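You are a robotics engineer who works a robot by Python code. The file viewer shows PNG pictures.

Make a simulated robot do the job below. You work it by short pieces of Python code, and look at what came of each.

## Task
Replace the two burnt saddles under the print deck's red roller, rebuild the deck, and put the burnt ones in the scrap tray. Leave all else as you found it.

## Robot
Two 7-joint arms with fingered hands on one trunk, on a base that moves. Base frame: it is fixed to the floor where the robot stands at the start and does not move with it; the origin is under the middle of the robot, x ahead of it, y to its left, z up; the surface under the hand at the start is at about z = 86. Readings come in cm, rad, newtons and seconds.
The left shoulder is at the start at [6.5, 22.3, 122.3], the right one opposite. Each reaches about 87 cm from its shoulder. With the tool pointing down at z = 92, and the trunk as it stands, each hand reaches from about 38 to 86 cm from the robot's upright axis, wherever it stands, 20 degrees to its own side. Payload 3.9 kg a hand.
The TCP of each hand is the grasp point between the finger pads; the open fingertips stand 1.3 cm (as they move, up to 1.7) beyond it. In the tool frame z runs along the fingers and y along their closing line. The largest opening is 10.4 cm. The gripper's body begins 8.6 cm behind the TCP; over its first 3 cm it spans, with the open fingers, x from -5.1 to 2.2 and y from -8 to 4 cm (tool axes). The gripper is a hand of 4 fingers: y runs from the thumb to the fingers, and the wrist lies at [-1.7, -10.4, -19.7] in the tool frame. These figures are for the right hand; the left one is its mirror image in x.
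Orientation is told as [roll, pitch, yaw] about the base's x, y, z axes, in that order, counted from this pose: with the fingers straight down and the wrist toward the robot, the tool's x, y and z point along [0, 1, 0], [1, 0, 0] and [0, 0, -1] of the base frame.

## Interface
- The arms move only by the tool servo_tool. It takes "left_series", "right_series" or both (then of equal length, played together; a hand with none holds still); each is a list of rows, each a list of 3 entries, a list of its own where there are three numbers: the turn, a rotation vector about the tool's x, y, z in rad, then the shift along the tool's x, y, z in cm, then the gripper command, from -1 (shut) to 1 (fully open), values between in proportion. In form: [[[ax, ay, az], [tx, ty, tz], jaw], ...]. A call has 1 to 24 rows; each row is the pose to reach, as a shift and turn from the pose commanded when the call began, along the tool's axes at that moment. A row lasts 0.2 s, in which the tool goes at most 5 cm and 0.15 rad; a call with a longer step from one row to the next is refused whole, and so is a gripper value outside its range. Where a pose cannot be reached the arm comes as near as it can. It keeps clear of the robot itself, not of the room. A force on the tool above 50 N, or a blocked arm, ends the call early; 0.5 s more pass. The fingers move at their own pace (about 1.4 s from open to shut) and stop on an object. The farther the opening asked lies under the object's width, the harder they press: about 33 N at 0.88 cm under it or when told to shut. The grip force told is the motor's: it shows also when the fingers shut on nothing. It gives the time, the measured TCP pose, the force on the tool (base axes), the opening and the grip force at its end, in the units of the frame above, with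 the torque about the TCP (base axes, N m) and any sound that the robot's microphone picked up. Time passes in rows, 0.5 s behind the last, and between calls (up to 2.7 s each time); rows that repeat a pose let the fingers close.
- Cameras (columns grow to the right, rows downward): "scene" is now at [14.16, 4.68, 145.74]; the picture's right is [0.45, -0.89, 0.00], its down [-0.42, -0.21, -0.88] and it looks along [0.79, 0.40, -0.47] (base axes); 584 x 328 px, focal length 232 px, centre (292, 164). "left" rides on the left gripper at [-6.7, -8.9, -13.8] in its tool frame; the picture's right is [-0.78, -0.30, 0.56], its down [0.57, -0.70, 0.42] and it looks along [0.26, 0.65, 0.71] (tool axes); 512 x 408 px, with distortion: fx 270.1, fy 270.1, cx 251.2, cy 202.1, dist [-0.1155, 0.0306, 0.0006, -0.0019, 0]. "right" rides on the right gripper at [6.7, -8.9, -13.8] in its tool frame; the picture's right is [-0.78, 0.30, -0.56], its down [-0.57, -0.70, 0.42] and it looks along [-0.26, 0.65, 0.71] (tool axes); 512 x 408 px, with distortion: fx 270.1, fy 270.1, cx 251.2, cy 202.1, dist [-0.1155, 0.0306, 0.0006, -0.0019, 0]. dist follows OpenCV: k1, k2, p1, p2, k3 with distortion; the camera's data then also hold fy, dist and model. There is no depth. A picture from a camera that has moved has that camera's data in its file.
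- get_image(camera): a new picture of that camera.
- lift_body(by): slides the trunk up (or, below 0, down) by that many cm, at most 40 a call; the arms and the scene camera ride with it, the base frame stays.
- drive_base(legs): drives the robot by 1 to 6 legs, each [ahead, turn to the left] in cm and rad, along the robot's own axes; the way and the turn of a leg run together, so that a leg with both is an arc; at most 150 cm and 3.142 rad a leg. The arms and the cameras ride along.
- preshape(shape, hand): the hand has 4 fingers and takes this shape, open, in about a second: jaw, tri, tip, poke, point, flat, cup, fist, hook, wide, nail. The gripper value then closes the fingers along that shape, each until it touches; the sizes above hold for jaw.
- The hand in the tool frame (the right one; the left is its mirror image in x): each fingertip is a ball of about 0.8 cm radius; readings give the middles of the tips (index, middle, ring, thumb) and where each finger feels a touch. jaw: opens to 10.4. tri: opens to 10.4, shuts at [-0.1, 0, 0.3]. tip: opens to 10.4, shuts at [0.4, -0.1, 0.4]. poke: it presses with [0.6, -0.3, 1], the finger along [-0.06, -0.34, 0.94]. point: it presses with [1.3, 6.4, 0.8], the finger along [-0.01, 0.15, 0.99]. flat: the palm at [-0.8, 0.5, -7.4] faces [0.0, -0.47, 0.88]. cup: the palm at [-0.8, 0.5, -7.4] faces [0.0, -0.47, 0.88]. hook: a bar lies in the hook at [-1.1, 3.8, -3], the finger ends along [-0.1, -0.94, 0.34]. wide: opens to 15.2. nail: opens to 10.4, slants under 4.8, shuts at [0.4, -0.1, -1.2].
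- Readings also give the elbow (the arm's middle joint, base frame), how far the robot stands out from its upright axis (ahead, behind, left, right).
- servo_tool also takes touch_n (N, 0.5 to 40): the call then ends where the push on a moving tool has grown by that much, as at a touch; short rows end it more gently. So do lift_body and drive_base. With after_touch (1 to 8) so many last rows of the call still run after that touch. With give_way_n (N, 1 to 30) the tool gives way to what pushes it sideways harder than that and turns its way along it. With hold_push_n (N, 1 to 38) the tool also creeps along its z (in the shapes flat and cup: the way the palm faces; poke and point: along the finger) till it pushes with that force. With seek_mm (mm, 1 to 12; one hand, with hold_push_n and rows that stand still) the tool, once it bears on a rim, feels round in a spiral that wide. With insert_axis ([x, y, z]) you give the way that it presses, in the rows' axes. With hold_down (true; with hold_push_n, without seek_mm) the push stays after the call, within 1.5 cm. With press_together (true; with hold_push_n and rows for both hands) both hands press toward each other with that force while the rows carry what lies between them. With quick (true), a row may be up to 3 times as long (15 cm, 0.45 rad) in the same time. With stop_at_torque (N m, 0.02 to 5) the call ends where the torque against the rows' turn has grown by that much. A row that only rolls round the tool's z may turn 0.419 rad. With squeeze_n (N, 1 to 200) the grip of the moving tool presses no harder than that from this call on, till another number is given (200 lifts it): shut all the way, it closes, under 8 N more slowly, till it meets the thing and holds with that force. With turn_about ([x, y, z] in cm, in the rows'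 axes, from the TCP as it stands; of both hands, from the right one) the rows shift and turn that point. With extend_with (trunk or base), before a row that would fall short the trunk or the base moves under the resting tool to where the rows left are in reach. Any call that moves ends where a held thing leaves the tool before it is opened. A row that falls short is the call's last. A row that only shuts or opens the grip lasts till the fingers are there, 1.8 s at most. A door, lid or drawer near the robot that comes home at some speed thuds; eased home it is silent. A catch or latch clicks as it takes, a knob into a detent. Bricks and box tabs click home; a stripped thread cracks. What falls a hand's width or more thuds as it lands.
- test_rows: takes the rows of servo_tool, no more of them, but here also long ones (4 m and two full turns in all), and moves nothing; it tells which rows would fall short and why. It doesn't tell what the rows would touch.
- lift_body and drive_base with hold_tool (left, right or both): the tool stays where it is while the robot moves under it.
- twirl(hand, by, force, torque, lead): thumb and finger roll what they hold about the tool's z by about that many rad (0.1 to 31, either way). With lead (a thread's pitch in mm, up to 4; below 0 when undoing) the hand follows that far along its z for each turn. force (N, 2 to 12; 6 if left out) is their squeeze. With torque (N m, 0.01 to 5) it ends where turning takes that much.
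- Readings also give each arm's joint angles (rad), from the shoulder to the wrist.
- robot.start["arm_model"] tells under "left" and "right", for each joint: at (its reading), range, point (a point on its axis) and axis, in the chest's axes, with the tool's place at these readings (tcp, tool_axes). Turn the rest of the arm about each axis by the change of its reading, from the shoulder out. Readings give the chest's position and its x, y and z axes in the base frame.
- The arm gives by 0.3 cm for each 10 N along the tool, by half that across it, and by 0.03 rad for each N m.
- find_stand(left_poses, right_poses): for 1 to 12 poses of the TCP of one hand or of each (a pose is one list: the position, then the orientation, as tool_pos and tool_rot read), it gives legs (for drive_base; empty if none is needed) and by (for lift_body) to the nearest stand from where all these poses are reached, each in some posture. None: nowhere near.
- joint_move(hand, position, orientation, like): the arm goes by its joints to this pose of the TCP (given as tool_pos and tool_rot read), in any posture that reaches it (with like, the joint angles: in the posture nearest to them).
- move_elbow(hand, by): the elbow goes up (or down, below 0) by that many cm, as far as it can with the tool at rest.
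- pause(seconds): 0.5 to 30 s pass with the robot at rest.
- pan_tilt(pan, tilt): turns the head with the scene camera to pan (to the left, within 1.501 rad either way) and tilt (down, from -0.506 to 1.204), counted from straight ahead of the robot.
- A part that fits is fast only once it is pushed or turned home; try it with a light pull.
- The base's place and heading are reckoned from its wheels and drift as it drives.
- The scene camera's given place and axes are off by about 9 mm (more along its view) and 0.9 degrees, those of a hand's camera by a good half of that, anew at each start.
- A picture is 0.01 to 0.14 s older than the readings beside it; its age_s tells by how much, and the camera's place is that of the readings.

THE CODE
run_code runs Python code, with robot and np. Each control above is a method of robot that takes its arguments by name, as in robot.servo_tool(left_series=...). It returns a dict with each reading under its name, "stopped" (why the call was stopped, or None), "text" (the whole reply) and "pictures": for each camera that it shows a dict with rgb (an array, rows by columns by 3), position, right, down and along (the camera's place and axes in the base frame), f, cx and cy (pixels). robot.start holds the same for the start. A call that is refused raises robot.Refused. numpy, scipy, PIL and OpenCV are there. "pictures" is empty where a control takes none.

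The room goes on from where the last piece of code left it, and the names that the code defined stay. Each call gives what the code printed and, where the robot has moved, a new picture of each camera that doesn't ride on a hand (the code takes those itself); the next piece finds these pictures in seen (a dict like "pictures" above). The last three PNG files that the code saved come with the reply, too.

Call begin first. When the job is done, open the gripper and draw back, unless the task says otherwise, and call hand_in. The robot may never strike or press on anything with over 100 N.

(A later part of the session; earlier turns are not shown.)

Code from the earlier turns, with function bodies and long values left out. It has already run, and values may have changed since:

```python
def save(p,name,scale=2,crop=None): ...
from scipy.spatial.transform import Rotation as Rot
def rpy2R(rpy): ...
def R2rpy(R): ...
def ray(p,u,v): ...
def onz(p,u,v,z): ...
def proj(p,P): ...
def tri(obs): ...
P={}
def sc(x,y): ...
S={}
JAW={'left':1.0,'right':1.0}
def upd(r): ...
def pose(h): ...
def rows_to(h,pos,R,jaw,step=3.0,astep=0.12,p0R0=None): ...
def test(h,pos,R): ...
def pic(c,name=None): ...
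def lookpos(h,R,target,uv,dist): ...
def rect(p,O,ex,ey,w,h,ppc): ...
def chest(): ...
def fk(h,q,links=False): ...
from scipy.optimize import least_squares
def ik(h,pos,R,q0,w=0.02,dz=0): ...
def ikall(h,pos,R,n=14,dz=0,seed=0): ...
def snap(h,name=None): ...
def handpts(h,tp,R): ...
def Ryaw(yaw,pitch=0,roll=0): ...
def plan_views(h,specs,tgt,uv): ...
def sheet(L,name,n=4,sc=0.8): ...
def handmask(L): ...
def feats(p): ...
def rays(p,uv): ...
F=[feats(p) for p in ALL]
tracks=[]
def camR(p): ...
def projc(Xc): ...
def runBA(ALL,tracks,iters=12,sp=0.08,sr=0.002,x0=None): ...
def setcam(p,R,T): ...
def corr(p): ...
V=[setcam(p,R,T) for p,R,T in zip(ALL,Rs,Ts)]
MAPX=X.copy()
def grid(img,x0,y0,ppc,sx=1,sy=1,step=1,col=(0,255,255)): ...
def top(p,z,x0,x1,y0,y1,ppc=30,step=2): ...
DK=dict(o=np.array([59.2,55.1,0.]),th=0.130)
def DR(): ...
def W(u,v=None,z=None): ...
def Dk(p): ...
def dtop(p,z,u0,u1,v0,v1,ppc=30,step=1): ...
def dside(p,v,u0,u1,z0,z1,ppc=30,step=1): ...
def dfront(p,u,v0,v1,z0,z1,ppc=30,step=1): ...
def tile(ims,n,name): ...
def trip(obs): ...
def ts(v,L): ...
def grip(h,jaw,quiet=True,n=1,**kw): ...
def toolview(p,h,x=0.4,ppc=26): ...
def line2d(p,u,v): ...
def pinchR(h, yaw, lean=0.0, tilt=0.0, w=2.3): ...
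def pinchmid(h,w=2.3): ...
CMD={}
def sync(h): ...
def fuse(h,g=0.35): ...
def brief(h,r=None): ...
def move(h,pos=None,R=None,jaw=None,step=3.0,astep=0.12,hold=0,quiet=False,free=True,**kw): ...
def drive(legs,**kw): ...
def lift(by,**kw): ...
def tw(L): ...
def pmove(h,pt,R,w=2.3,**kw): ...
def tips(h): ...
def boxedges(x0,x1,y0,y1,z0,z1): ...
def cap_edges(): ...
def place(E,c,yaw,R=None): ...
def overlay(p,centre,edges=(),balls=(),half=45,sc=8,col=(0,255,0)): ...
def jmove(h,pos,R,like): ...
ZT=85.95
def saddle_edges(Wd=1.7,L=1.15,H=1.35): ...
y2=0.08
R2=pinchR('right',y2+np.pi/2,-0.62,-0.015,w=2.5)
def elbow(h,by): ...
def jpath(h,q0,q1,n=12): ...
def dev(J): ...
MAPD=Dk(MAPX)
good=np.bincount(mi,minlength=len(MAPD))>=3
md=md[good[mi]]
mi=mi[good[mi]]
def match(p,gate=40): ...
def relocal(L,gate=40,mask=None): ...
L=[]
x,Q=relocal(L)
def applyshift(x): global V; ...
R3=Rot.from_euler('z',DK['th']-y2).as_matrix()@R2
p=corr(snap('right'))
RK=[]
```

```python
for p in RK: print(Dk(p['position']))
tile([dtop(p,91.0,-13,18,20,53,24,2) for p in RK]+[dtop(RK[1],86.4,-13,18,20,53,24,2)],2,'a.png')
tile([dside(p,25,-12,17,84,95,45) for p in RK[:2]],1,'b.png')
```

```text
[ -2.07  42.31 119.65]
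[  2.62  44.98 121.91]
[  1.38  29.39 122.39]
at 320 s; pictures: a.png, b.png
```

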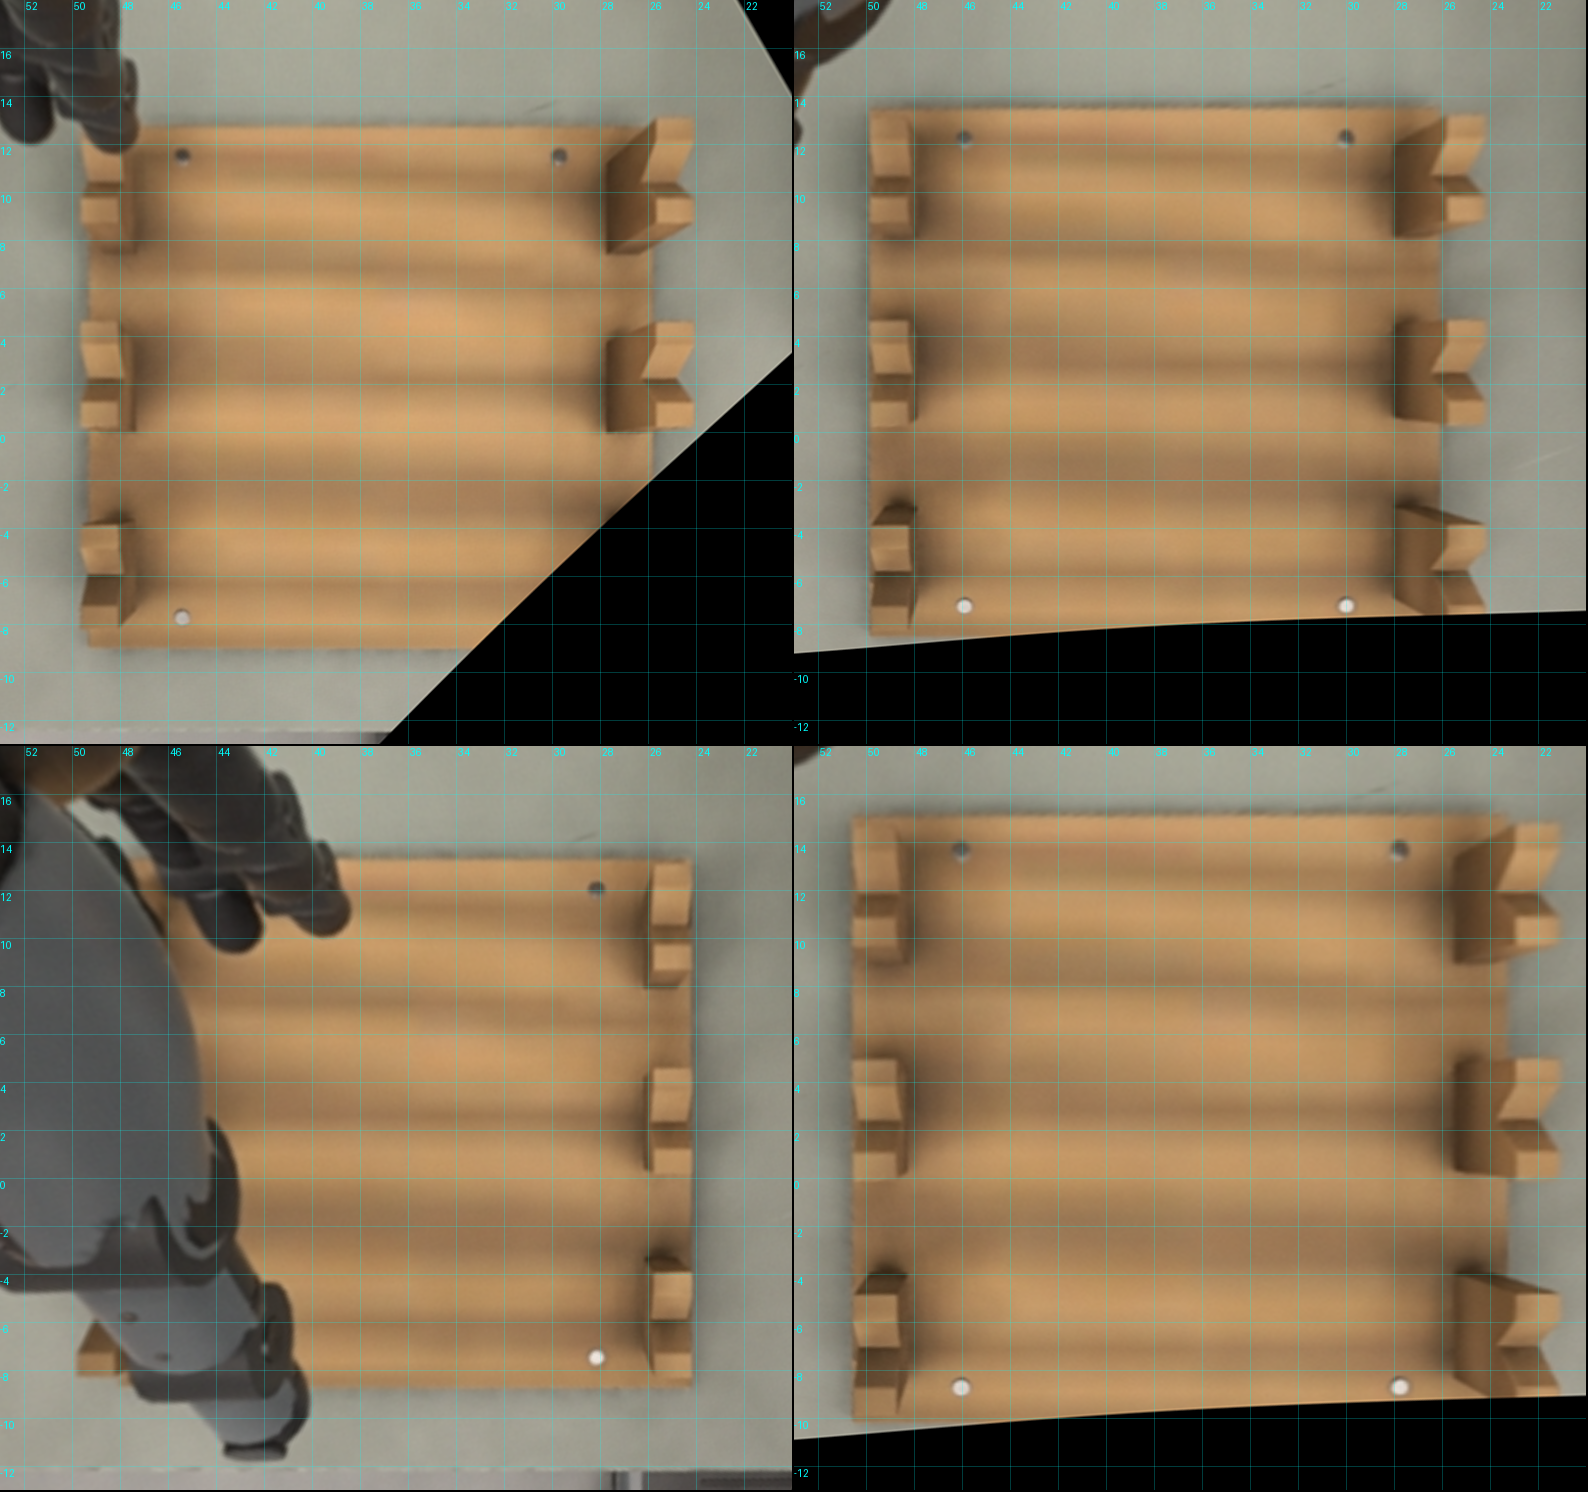

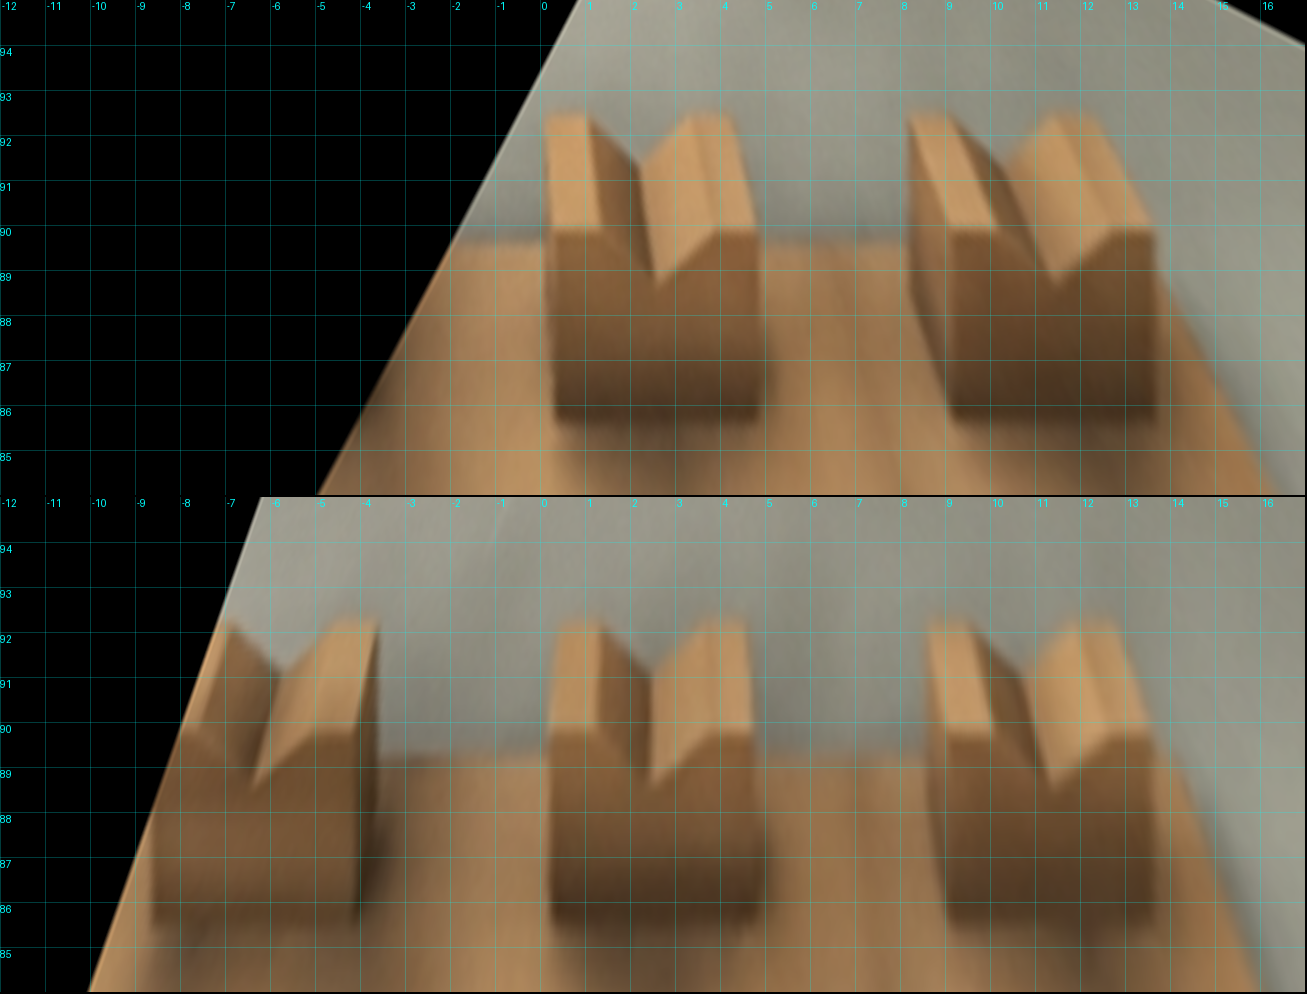

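```python
AX=[(5.40,92.72),(9.66,96.08),(14.30,99.55)]; RAD=[2.5,2.8,2.9]; RG=[2.6,2.9,3.0]
def circ(u,v,z,r,n=32):
    t=np.linspace(0,2*np.pi,n+1); Q=[W(u+r*np.cos(a),v,z+r*np.sin(a)) for a in t]; return list(zip(Q,Q[1:]))
def deck_edges(caps=True,side=1):
    E=[]
    for k,(u,z) in enumerate(AX):
        if caps: E+=place(cap_edges(),W(u,12*side,z),DK['th'])
        E+=circ(u,9*side,z,RAD[k])
        if side<0: E+=circ(u,-14.45,z,RG[k])+circ(u,-15.65,z,1.15)
        else: E+=circ(u,13.5,z,0.6)
    E+=place(boxedges(17.95,20.35,-13.4,13.4,101.2,102.4),W(0,0,0),DK['th'])
    return E
tile([overlay(V[i],W(11,11,98),deck_edges(),half=85,sc=5) for i in (15,17)],2,'a.png')
tile([overlay(V[i],W(11,-12,98),deck_edges(side=-1),half=85,sc=5) for i in (6,0)],2,'b.png')
```

```text
at 320 s; pictures: a.png, b.png
```

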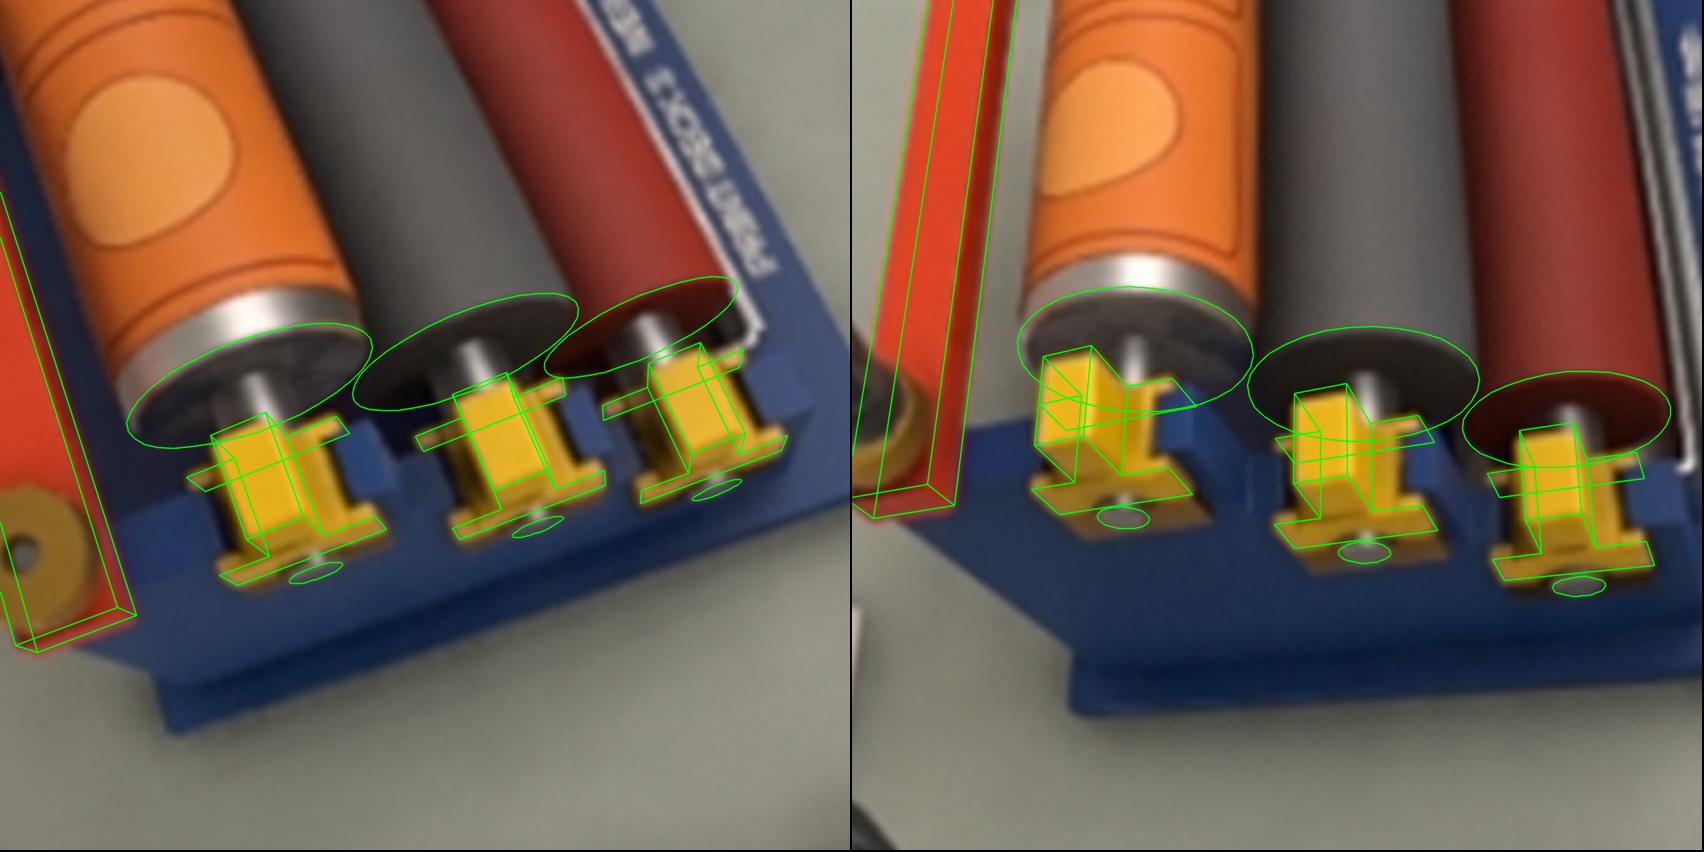

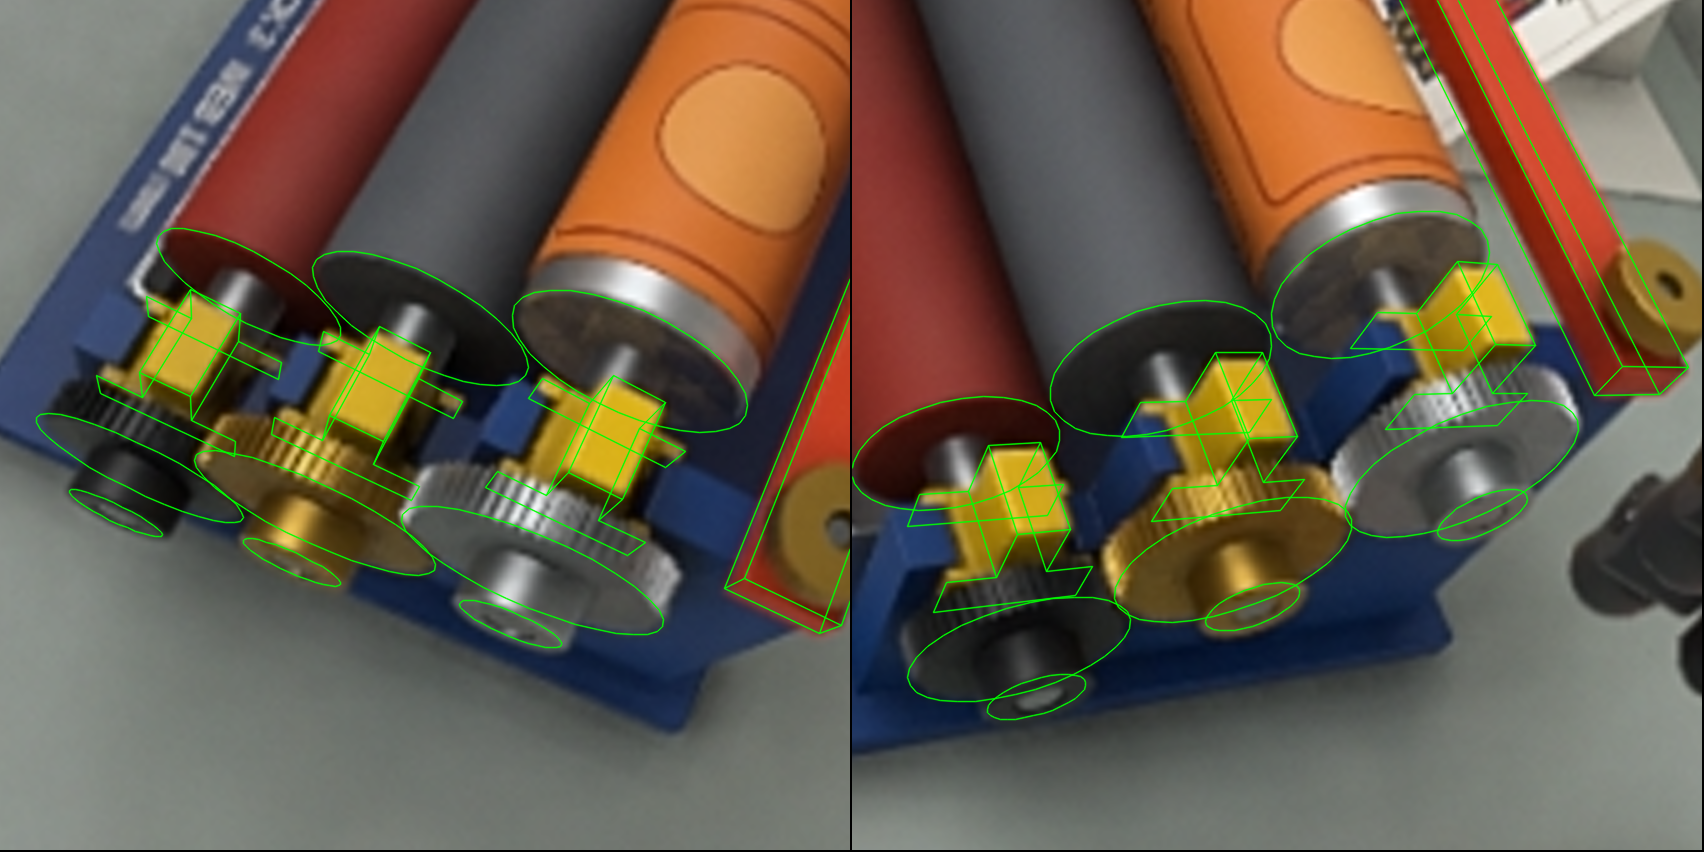

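```python
RAD=[2.5,2.8,2.8]
def jw(w): return w/5.2-1
def shape(h,s): 
    r=upd(robot.preshape(shape=s,hand=h)); JAW[h]=1.0; return r
move('left',W(6,25,112),Ryaw(-0.7),step=4,quiet=True)
shape('left','tip')
RL=pinchR('left',DK['th']-np.pi/2,0.25); print(RL[:,2]@DR(),RL[:,0]@DR())
print(test('left',W(14.3,12,108),RL)[:200],test('left',W(-9.5,11,89),RL)[:200])
```

```text
[ 0.25  0.   -0.97] [0.94 0.22 0.24]
every row is in reach
left fingertips at the last pose, as now bent (base frame): [[72.8, 62.6, 107.9], [71.7, 69.0, 112.6], [73.1, 70.1, 113.7], [69.9, 74.1, 107.7]] every row is in reach
left fingertips at the last pose, as now bent (base frame): [[49.3, 58.7, 88.9], [48.2, 65.1, 93.6], [49.6, 66.2, 94.7], [46.4, 70.2, 88.7]]
at 323 s; pictures: scene
```

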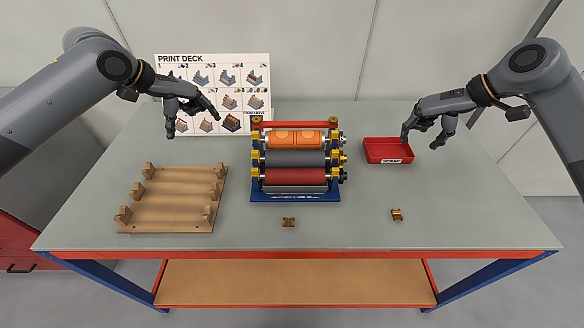

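```python
def look(h,centre,edges,half=60,sc=7):
    p=corr(snap(h)); P['last']=p; return overlay(p,centre,edges,tips(h)[[0,3]],half=half,sc=sc)
def capE(k,side,dz=0): return place(cap_edges(),W(AX[k][0],12*side,AX[k][1]+dz),DK['th'])
u,z=AX[2]
pmove('left',W(u,12.2,z+9),RL,step=3,jaw=jw(2.9))
pmove('left',W(u,12.2,z+5),RL,step=1.5,hold=2)
print(Dk(tips('left')),S['left_joint angles'],S['left_elbow'])
tile([look('left',W(u,12,z+3.5),capE(2,1)+circ(u,9,z,2.8))],1,'a.png')
```

```text
L deck [ 14.29  12.17 108.47] F [ 0.42  0.15 -0.4 ] T [-0.03  0.01 -0.02] w 2.95 gf 0.1 stop None
L deck [ 14.28  12.14 104.37] F [ 1.22  0.05 -1.  ] T [ 0.04 -0.01  0.  ] w 3.06 gf 0.0 stop None left_mean force: [-0.2, -0.18, -0.19]
[[ 14.29   9.99 104.41]
 [ 14.45  12.78 109.4 ]
 [ 15.96  13.66 110.8 ]
 [ 14.25  14.48 104.43]] [0.909, 0.789, -0.695, 1.553, 1.415, -1.105, -0.731] [32.9, 90.83, 118.28]
at 327 s; pictures: scene, a.png
```

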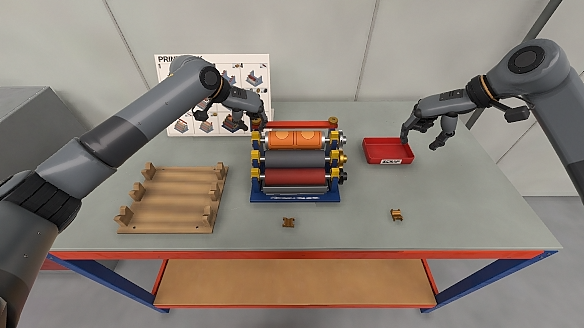

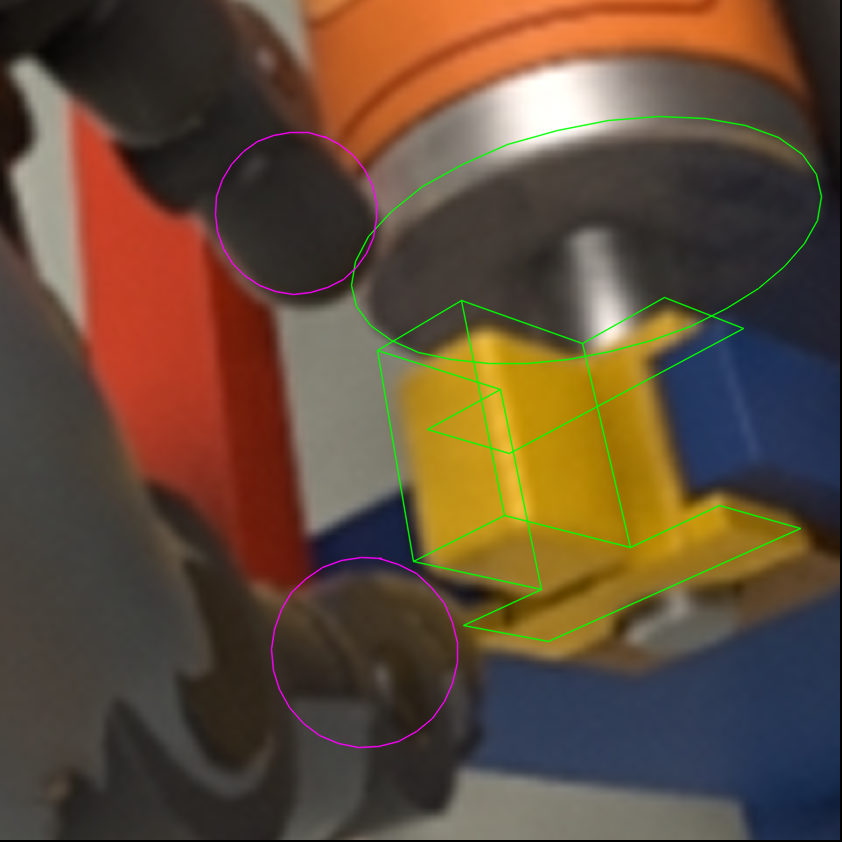

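```python
r=pmove('left',W(u,12.2,z+2.6),RL,step=0.5,touch_n=3,hold=1)
if not r['stopped']:
    pmove('left',W(u,12.1,z+2.6),RL,jaw=jw(2.4),hold=2,quiet=True)
    grip('left',-1,squeeze_n=10,n=4); brief('left'); print(Dk(tips('left'))[[0,3]])
    tile([look('left',W(u,12,z+2.5),capE(2,1))],1,'a.png')
    G={('cap',2,1):(CMD['left'][0].copy(),CMD['left'][1].copy())}
    r=move('left',CMD['left'][0]+[0,0,0.8],step=0.15,touch_n=6,hold=3,free=False)
    tile([look('left',W(u,12,z+3.3),capE(2,1,0.8))],1,'b.png')
```

```text
L deck [ 14.41  12.12 102.19] F [ 0.04 -0.51 -0.3 ] T [-0.01 -0.02 -0.02] w 3.06 gf 0.2 stop None
L deck [ 14.21  12.12 102.36] F [ 0.32 -2.26  1.5 ] T [-0.02 -0.01  0.03] w 1.61 gf 10.2 stop None left_mean force: [0.29, -1.78, 0.18] left_touch: [[-0.78, 1.07, 0.53], -, -, [-0.02, -0.99, 0.1]]
[[ 14.27  10.55 102.24]
 [ 14.31  13.75 102.48]]
L deck [ 14.19  12.14 103.07] F [-0.39 -2.27 -1.6 ] T [-0.07 -0.    0.04] w 1.72 gf 9.9 stop None left_mean force: [0.18, -2.28, -1.18] left_touch: [[-0.77, 1.05, 0.41], -, -, [-0.11, -1.03, 0.25]]
at 335 s; pictures: scene, a.png, b.png
```

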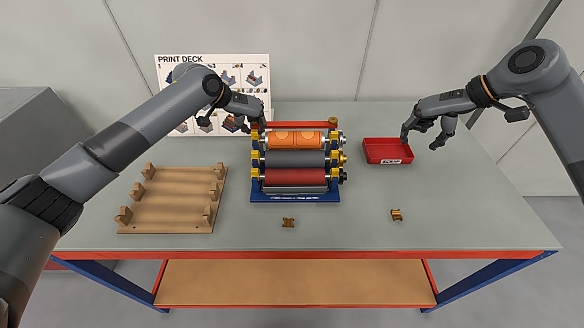

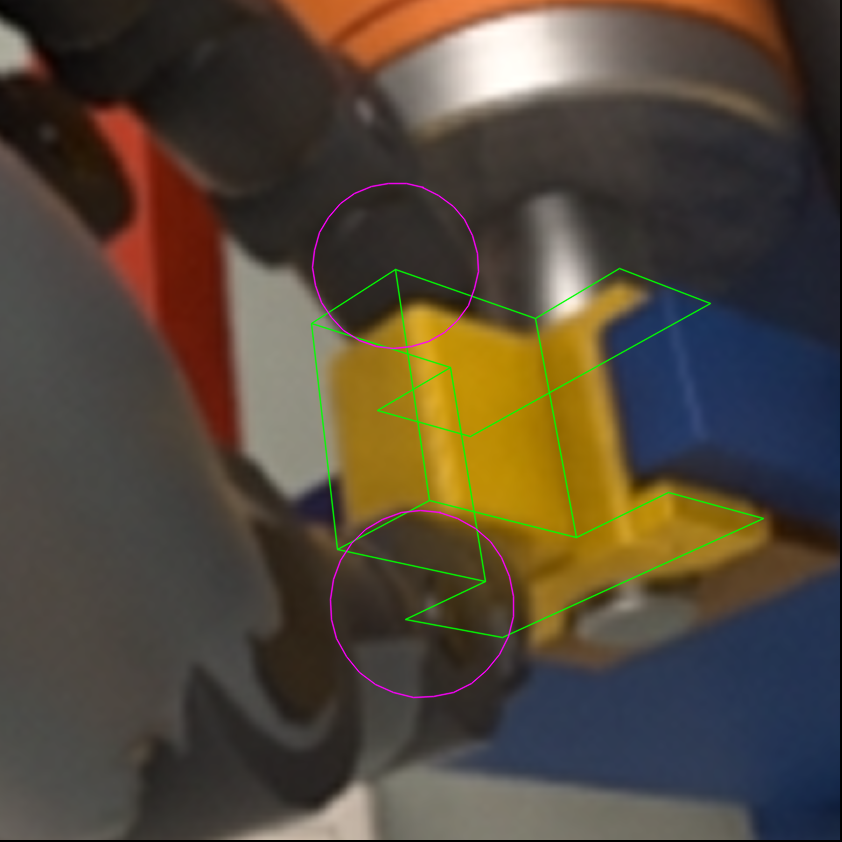

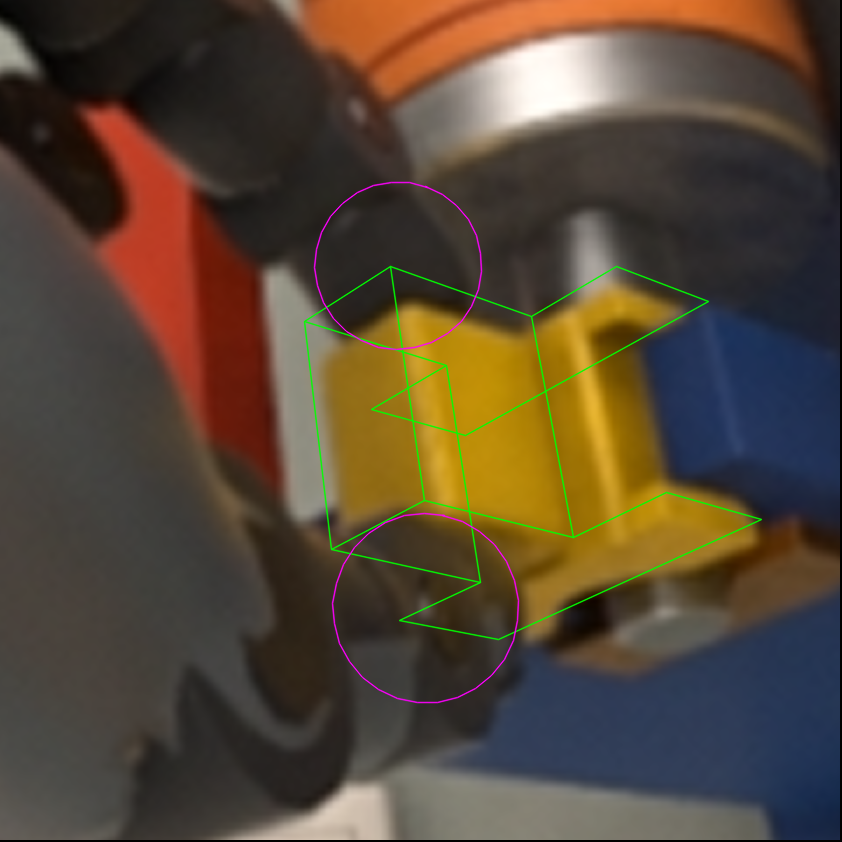

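```python
def dmove(h,du=0,dv=0,dz=0,**kw): return move(h,CMD[h][0]+DR()@np.array([du,dv,dz],float),**kw)
def meanF(h,t=1.0):
    r=upd(robot.pause(seconds=t)); return np.array(r[h+'_mean force'])@DR()
dmove('left',dv=-0.13,step=0.2,hold=3,free=False); print(meanF('left'))
G[('cap',2,1)]=(CMD['left'][0]-[0,0,0.8],CMD['left'][1].copy())
r=dmove('left',dz=2.5,step=0.4,touch_n=5,hold=2); print(meanF('left'))
dmove('left',dz=3,step=1)
PARK={('cap',2,1):(-9.5,18.5),('cap',1,1):(-9.5,11),('cap',0,1):(-3.7,15)}
def setdown(h,key,R,zg,via=None,opn=3.6,w=2.3):
    pu,pv=PARK[key]; cur=Dk(CMD[h][0]+CMD[h][1]@pinchmid(h,w))
    for q in (via or []): pmove(h,W(*q),R,w=w,step=2.5,quiet=True)
    pmove(h,W(pu,pv,max(97,ZT+zg+6)),R,w=w,step=2.5,quiet=True)
    pmove(h,W(pu,pv,ZT+zg+0.9),R,w=w,step=2,quiet=True)
    r=pmove(h,W(pu,pv,ZT+zg-0.7),R,w=w,step=0.12,touch_n=2.2,free=False)
    G[('park',)+key]=(CMD[h][0].copy(),CMD[h][1].copy())
    return r
r=setdown('left',('cap',2,1),RL,2.65,via=[(2,18,107)])
tile([look('left',W(-9.5,18.5,ZT+2),place(cap_edges(),W(-9.5,18.5,ZT),DK['th']))],1,'a.png')
```

```text
L deck [ 14.22  12.13 103.03] F [ 0.66 -1.19  0.4 ] T [0.02 0.01 0.03] w 1.86 gf 4.4 stop None left_mean force: [0.02, -1.51, -0.18] left_touch: [[-0.63, 1.08, 0.4], -, -, [-0.16, -1.1, 0.18]]
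[ 0.05 -1.15 -0.13]
L deck [ 14.22  12.1  105.46] F [-0.16  0.32  0.  ] T [0.01 0.05 0.03] w 1.87 gf 4.6 stop None left_mean force: [0.17, 0.0, -0.11] left_touch: [[-0.75, 0.96, 0.38], -, -, [-0.09, -1.12, 0.29]]
[-0.22  0.14 -0.23]
L deck [ 14.07  11.92 108.46] F [-0.   -0.81 -0.3 ] T [ 0.    0.   -0.02] w 1.86 gf 4.5 stop None left_touch: [[-0.64, 1.06, 0.36], -, -, [-0.07, -0.96, 0.22]]
L deck [-9.6  18.49 88.83] F [-0.84  0.51  0.4 ] T [-0.03  0.01  0.  ] w 1.88 gf 5.9 stop stopped in row 9 (left hand): the force on the tool changed by as much as was asked; the commanded pose now lies on the row's line, as far along as the tool got stopped in row 9 (left hand): the force on the tool changed by as much as was asked; the commanded pose now lies on the row's line, as far along as the tool got left_touch: [[-0.66, 1.02, 0.44], -, -, [-0.05, -1.05, 0.15]]
at 349 s; pictures: scene, a.png
```

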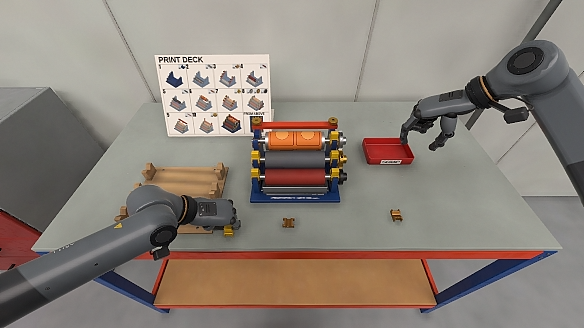

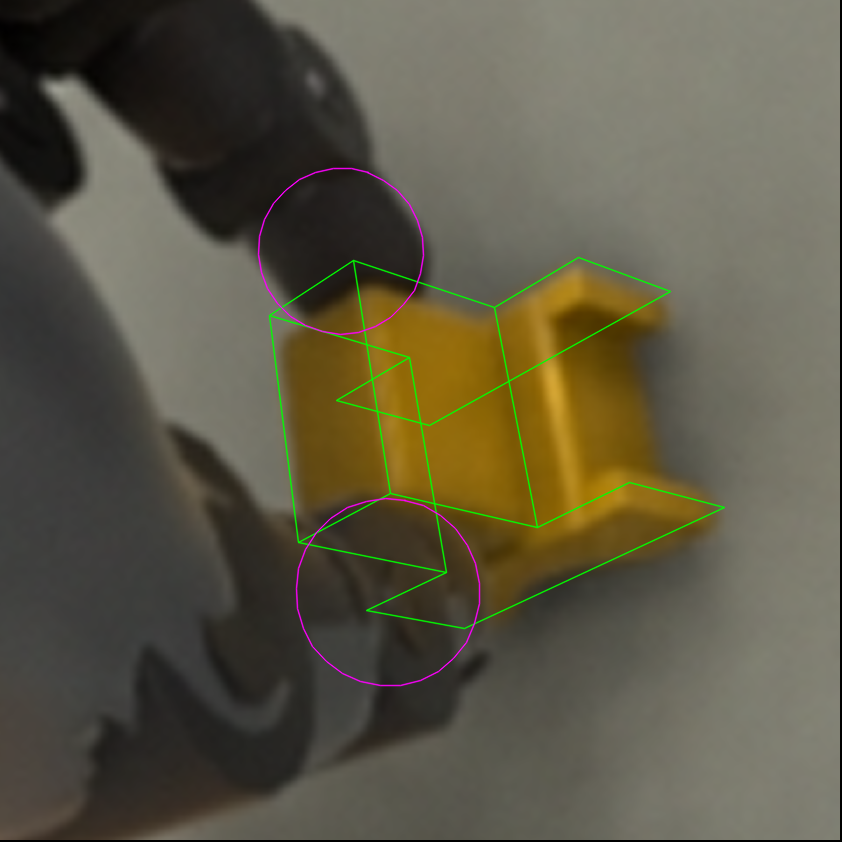

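```python
def release(h,opn=3.8,up=6):
    grip(h,jw(opn),n=3); r=dmove(h,dz=up,step=1.2,quiet=True); return r
release('left')
tile([look('left',W(-9.5,18.5,ZT+2),place(cap_edges(),W(-9.5,18.5,ZT),DK['th']))],1,'b.png')
RL4=pinchR('left',DK['th']-np.pi/2,0.4)
def capgrab(h,k,side,R,dv0=0.15,dv1=-0.05,du=0.0):
    u,z=AX[k]
    pmove(h,W(u+du,(12+dv0)*side,z+7),R,step=3,jaw=jw(2.9),quiet=True)
    pmove(h,W(u+du,(12+dv0)*side,z+4.8),R,step=1.0,hold=1,quiet=True)
    r=pmove(h,W(u+du,(12+dv0)*side,z+2.6),R,step=0.5,touch_n=3,hold=1)
    if r['stopped']: return False
    pmove(h,W(u+du,(12+dv1)*side,z+2.6),R,jaw=jw(2.4),hold=2,quiet=True)
    grip(h,-1,squeeze_n=8,n=5); brief(h); print(Dk(tips(h))[[0,3]]); return True
pmove('left',W(0,16,106),RL4,step=3,quiet=True)
ok=capgrab('left',1,1,RL4)
tile([look('left',W(AX[1][0],12,AX[1][1]+2.5),capE(1,1),half=90,sc=5)],1,'a.png')
```

```text
L deck [ 9.85 12.29 98.58] F [ 0.1  -0.01  0.  ] T [ 0.    0.   -0.01] w 3.07 gf 0.0 stop None
L deck [ 9.64 12.03 98.75] F [-0.76 -1.21  0.9 ] T [-0.04 -0.    0.  ] w 2.18 gf 7.7 stop None left_mean force: [-0.46, -1.2, 0.54] left_touch: [[-0.71, 1.11, 0.39], -, -, [-0.13, -1.09, 0.19]]
[[ 9.71 10.33 98.66]
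 [ 9.66 13.65 99.  ]]
at 360 s; pictures: scene, b.png, a.png
```

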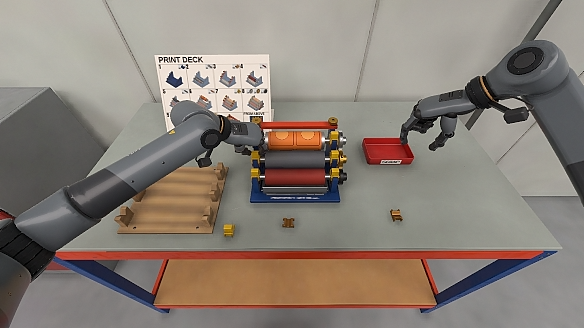

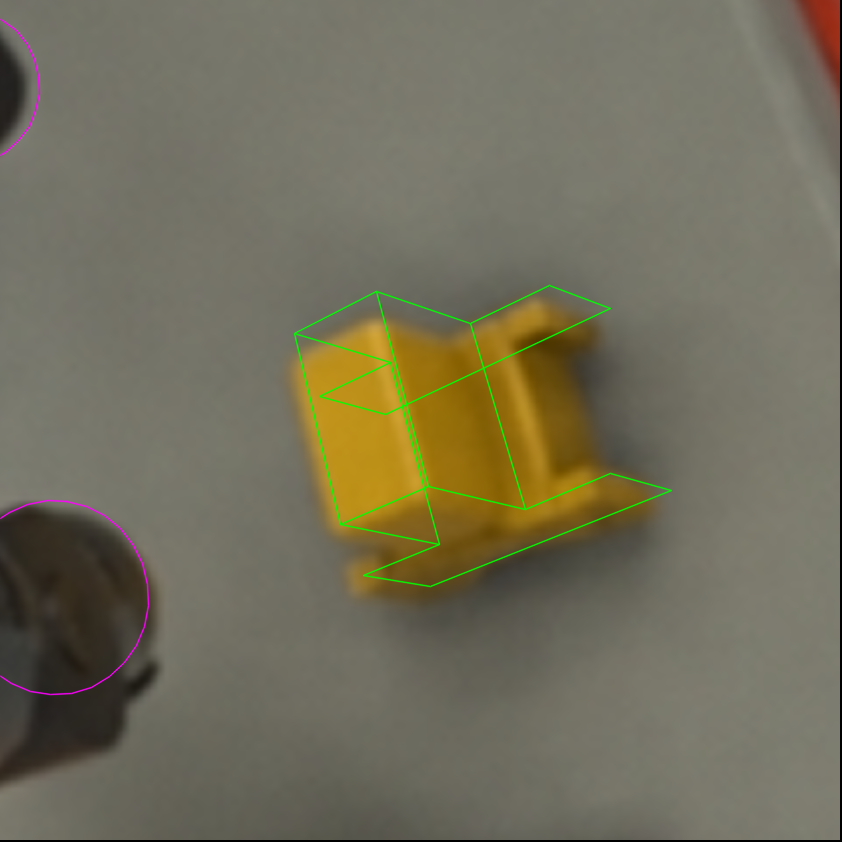

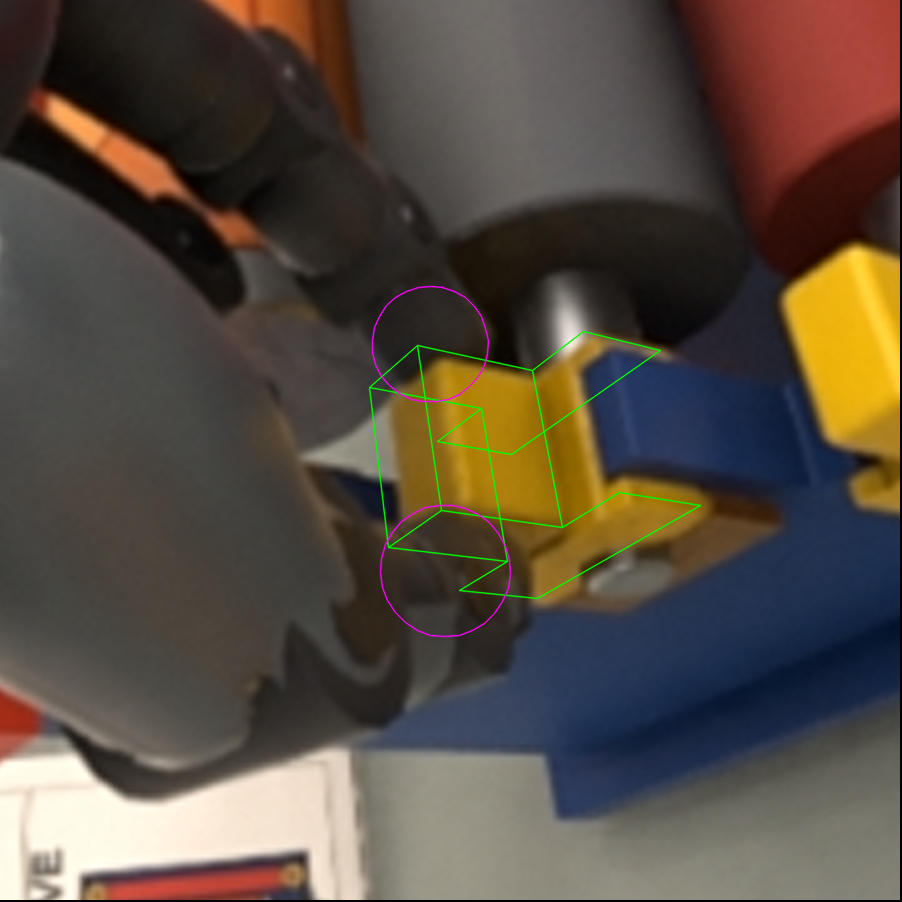

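```python
def caplift(h,key):
    G[key]=(CMD[h][0].copy(),CMD[h][1].copy())
    r=dmove(h,dz=1.0,step=0.2,touch_n=6,hold=3,free=False)
    if r['stopped']: return False
    r=dmove(h,dz=2.0,step=0.4,touch_n=5,hold=1,quiet=True)
    if r['stopped']: brief(h); return False
    r=dmove(h,du=-1,dz=4,step=1)
    return (not r['stopped']) and S[h+'_grip_width']>0.6
ims=[]
if caplift('left',('cap',1,1)):
    r=setdown('left',('cap',1,1),RL4,2.7,via=[(0,13,104)])
    if r['stopped'] and 'force' in r['stopped']:
        release('left'); ims.append(look('left',W(-9.5,11,ZT+2),place(cap_edges(),W(-9.5,11,ZT),DK['th'])))
        pmove('left',W(-2,13,103),RL4,step=3,quiet=True)
        ok=capgrab('left',0,1,RL4,dv1=-0.1)
        ims.append(look('left',W(AX[0][0],12,AX[0][1]+2.5),capE(0,1)))
tile(ims,2,'a.png')
```

```text
L deck [ 9.65 12.12 99.67] F [-0.22 -0.98 -0.3 ] T [ 0.01 -0.01  0.04] w 2.18 gf 7.8 stop None heard: pop left_mean force: [-0.24, -0.11, -0.22] left_touch: [[-0.66, 1.19, 0.34], -, -, [-0.1, -1.09, 0.2]]
L deck [  8.61  12.13 105.75] F [ 0.45 -0.46  0.1 ] T [-0.01 -0.05 -0.02] w 2.12 gf 8.0 stop None left_touch: [[-0.78, 1.11, 0.29], -, -, [-0.08, -0.92, 0.16]]
L deck [-9.53 11.02 88.86] F [0.36 0.46 2.3 ] T [ 0.03 -0.01  0.02] w 2.1 gf 8.1 stop stopped in row 9 (left hand): the force on the tool changed by as much as was asked; the commanded pose now lies on the row's line, as far along as the tool got stopped in row 9 (left hand): the force on the tool changed by as much as was asked; the commanded pose now lies on the row's line, as far along as the tool got left_touch: [[-0.68, 1.08, 0.24], -, -, [-0.22, -0.99, 0.13]]
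L deck [ 5.53 12.24 95.2 ] F [ 0.2  -0.03  0.5 ] T [ 0.01 -0.   -0.02] w 3.04 gf 0.2 stop None
L deck [ 5.43 11.97 95.34] F [-0.63 -0.22  0.5 ] T [ 0.01 -0.01  0.04] w 2.03 gf 7.9 stop None left_mean force: [-0.18, -0.3, 0.02] left_touch: [[-0.66, 1.06, 0.38], -, -, [-0.08, -1.05, 0.17]]
[[ 5.43 10.31 95.29]
 [ 5.39 13.76 95.52]]
at 383 s; pictures: scene, a.png
```

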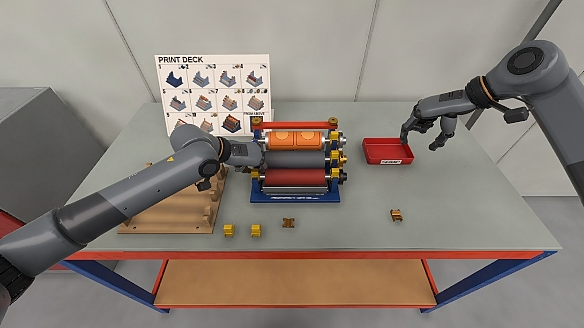

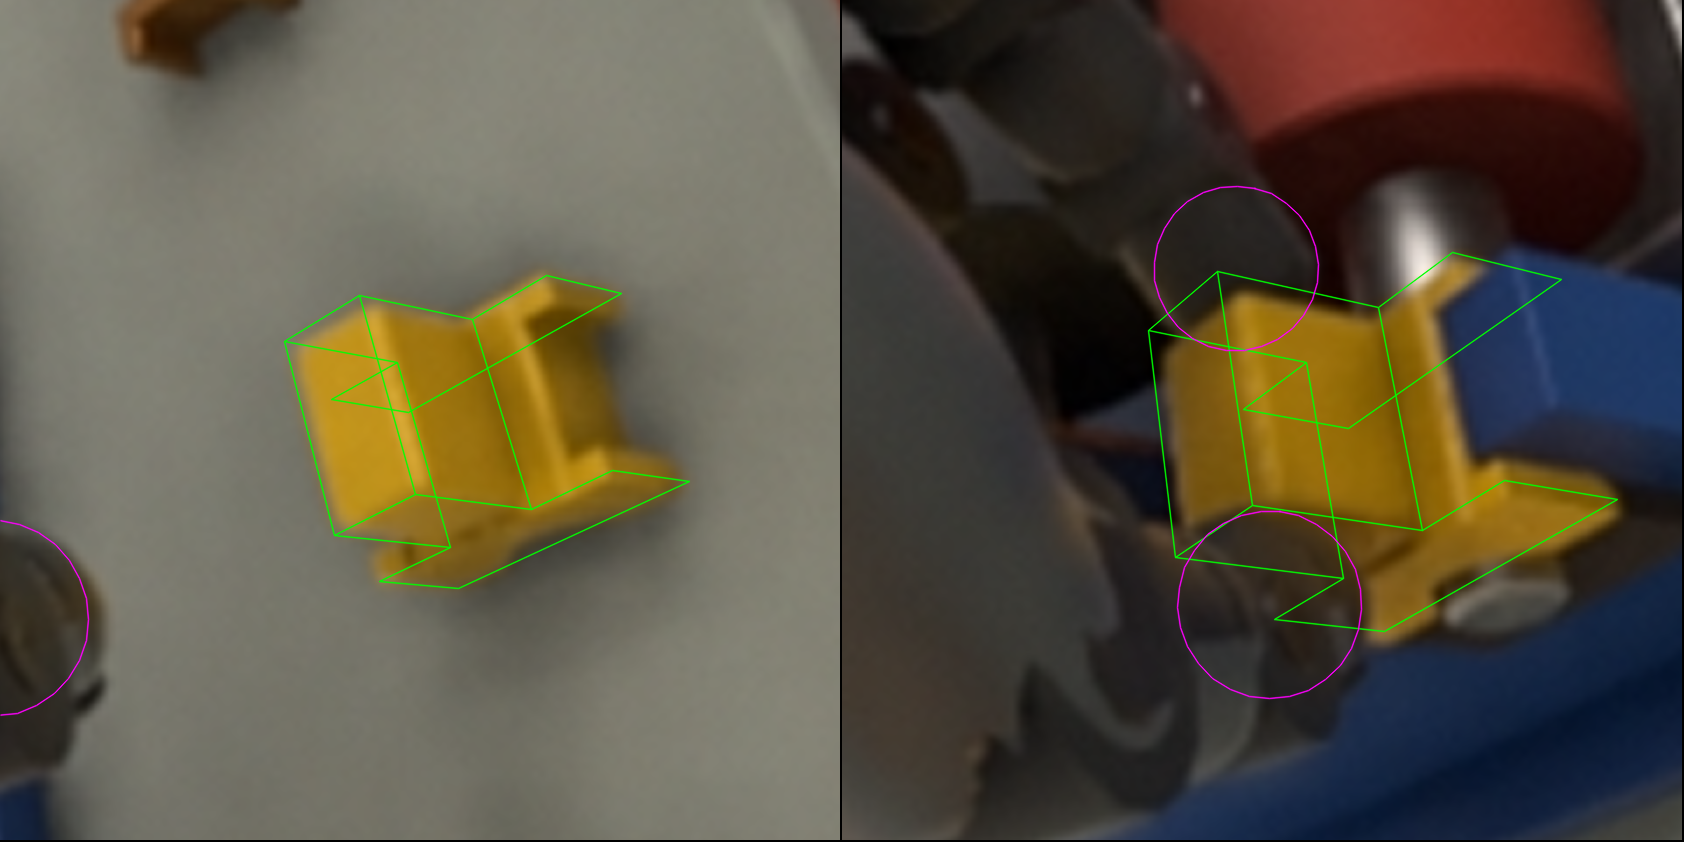

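```python
ims=[]
if caplift('left',('cap',0,1)):
    r=setdown('left',('cap',0,1),RL4,2.7,via=[(-2,15,101)])
    if r['stopped'] and 'force' in r['stopped']:
        release('left'); ims.append(look('left',W(-3.7,15,ZT+2),place(cap_edges(),W(-3.7,15,ZT),DK['th'])))
        pmove('left',W(-3,20,106),RL4,step=3,quiet=True)
        p=corr(snap('left')); save(p,'b.png',2)
        move('left',W(0,32,112),Ryaw(-0.7),step=3)
tile(ims,1,'a.png')
```

```text
L deck [ 5.4  11.9  96.34] F [-0.93 -0.18 -0.9 ] T [-0.01  0.03  0.02] w 2.0 gf 7.7 stop None heard: pop left_mean force: [0.01, -0.17, 0.14] left_touch: [[-0.72, 1.07, 0.38], -, -, [-0.07, -0.87, 0.23]]
L deck [  4.38  11.93 102.4 ] F [ 0.77 -0.3  -0.1 ] T [ 0.02 -0.03 -0.01] w 1.95 gf 7.9 stop None left_touch: [[-0.71, 1.12, 0.33], -, -, [-0.18, -1.07, 0.34]]
L deck [-3.72 14.95 88.74] F [-0.4   0.05  1.5 ] T [-0.   -0.01  0.  ] w 1.81 gf 7.5 stop stopped in row 11 (left hand): the force on the tool changed by as much as was asked; the commanded pose now lies on the row's line, as far along as the tool got stopped in row 11 (left hand): the force on the tool changed by as much as was asked; the commanded pose now lies on the row's line, as far along as the tool got left_touch: [[-0.67, 1.07, 0.46], -, -, [-0.03, -1.17, 0.34]]
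L deck [ -0.23  31.76 111.64] F [-0.32 -0.16  0.5 ] T [-0.01  0.01 -0.01] w 3.83 gf 0.0 stop None
at 401 s; pictures: scene, b.png, a.png
```

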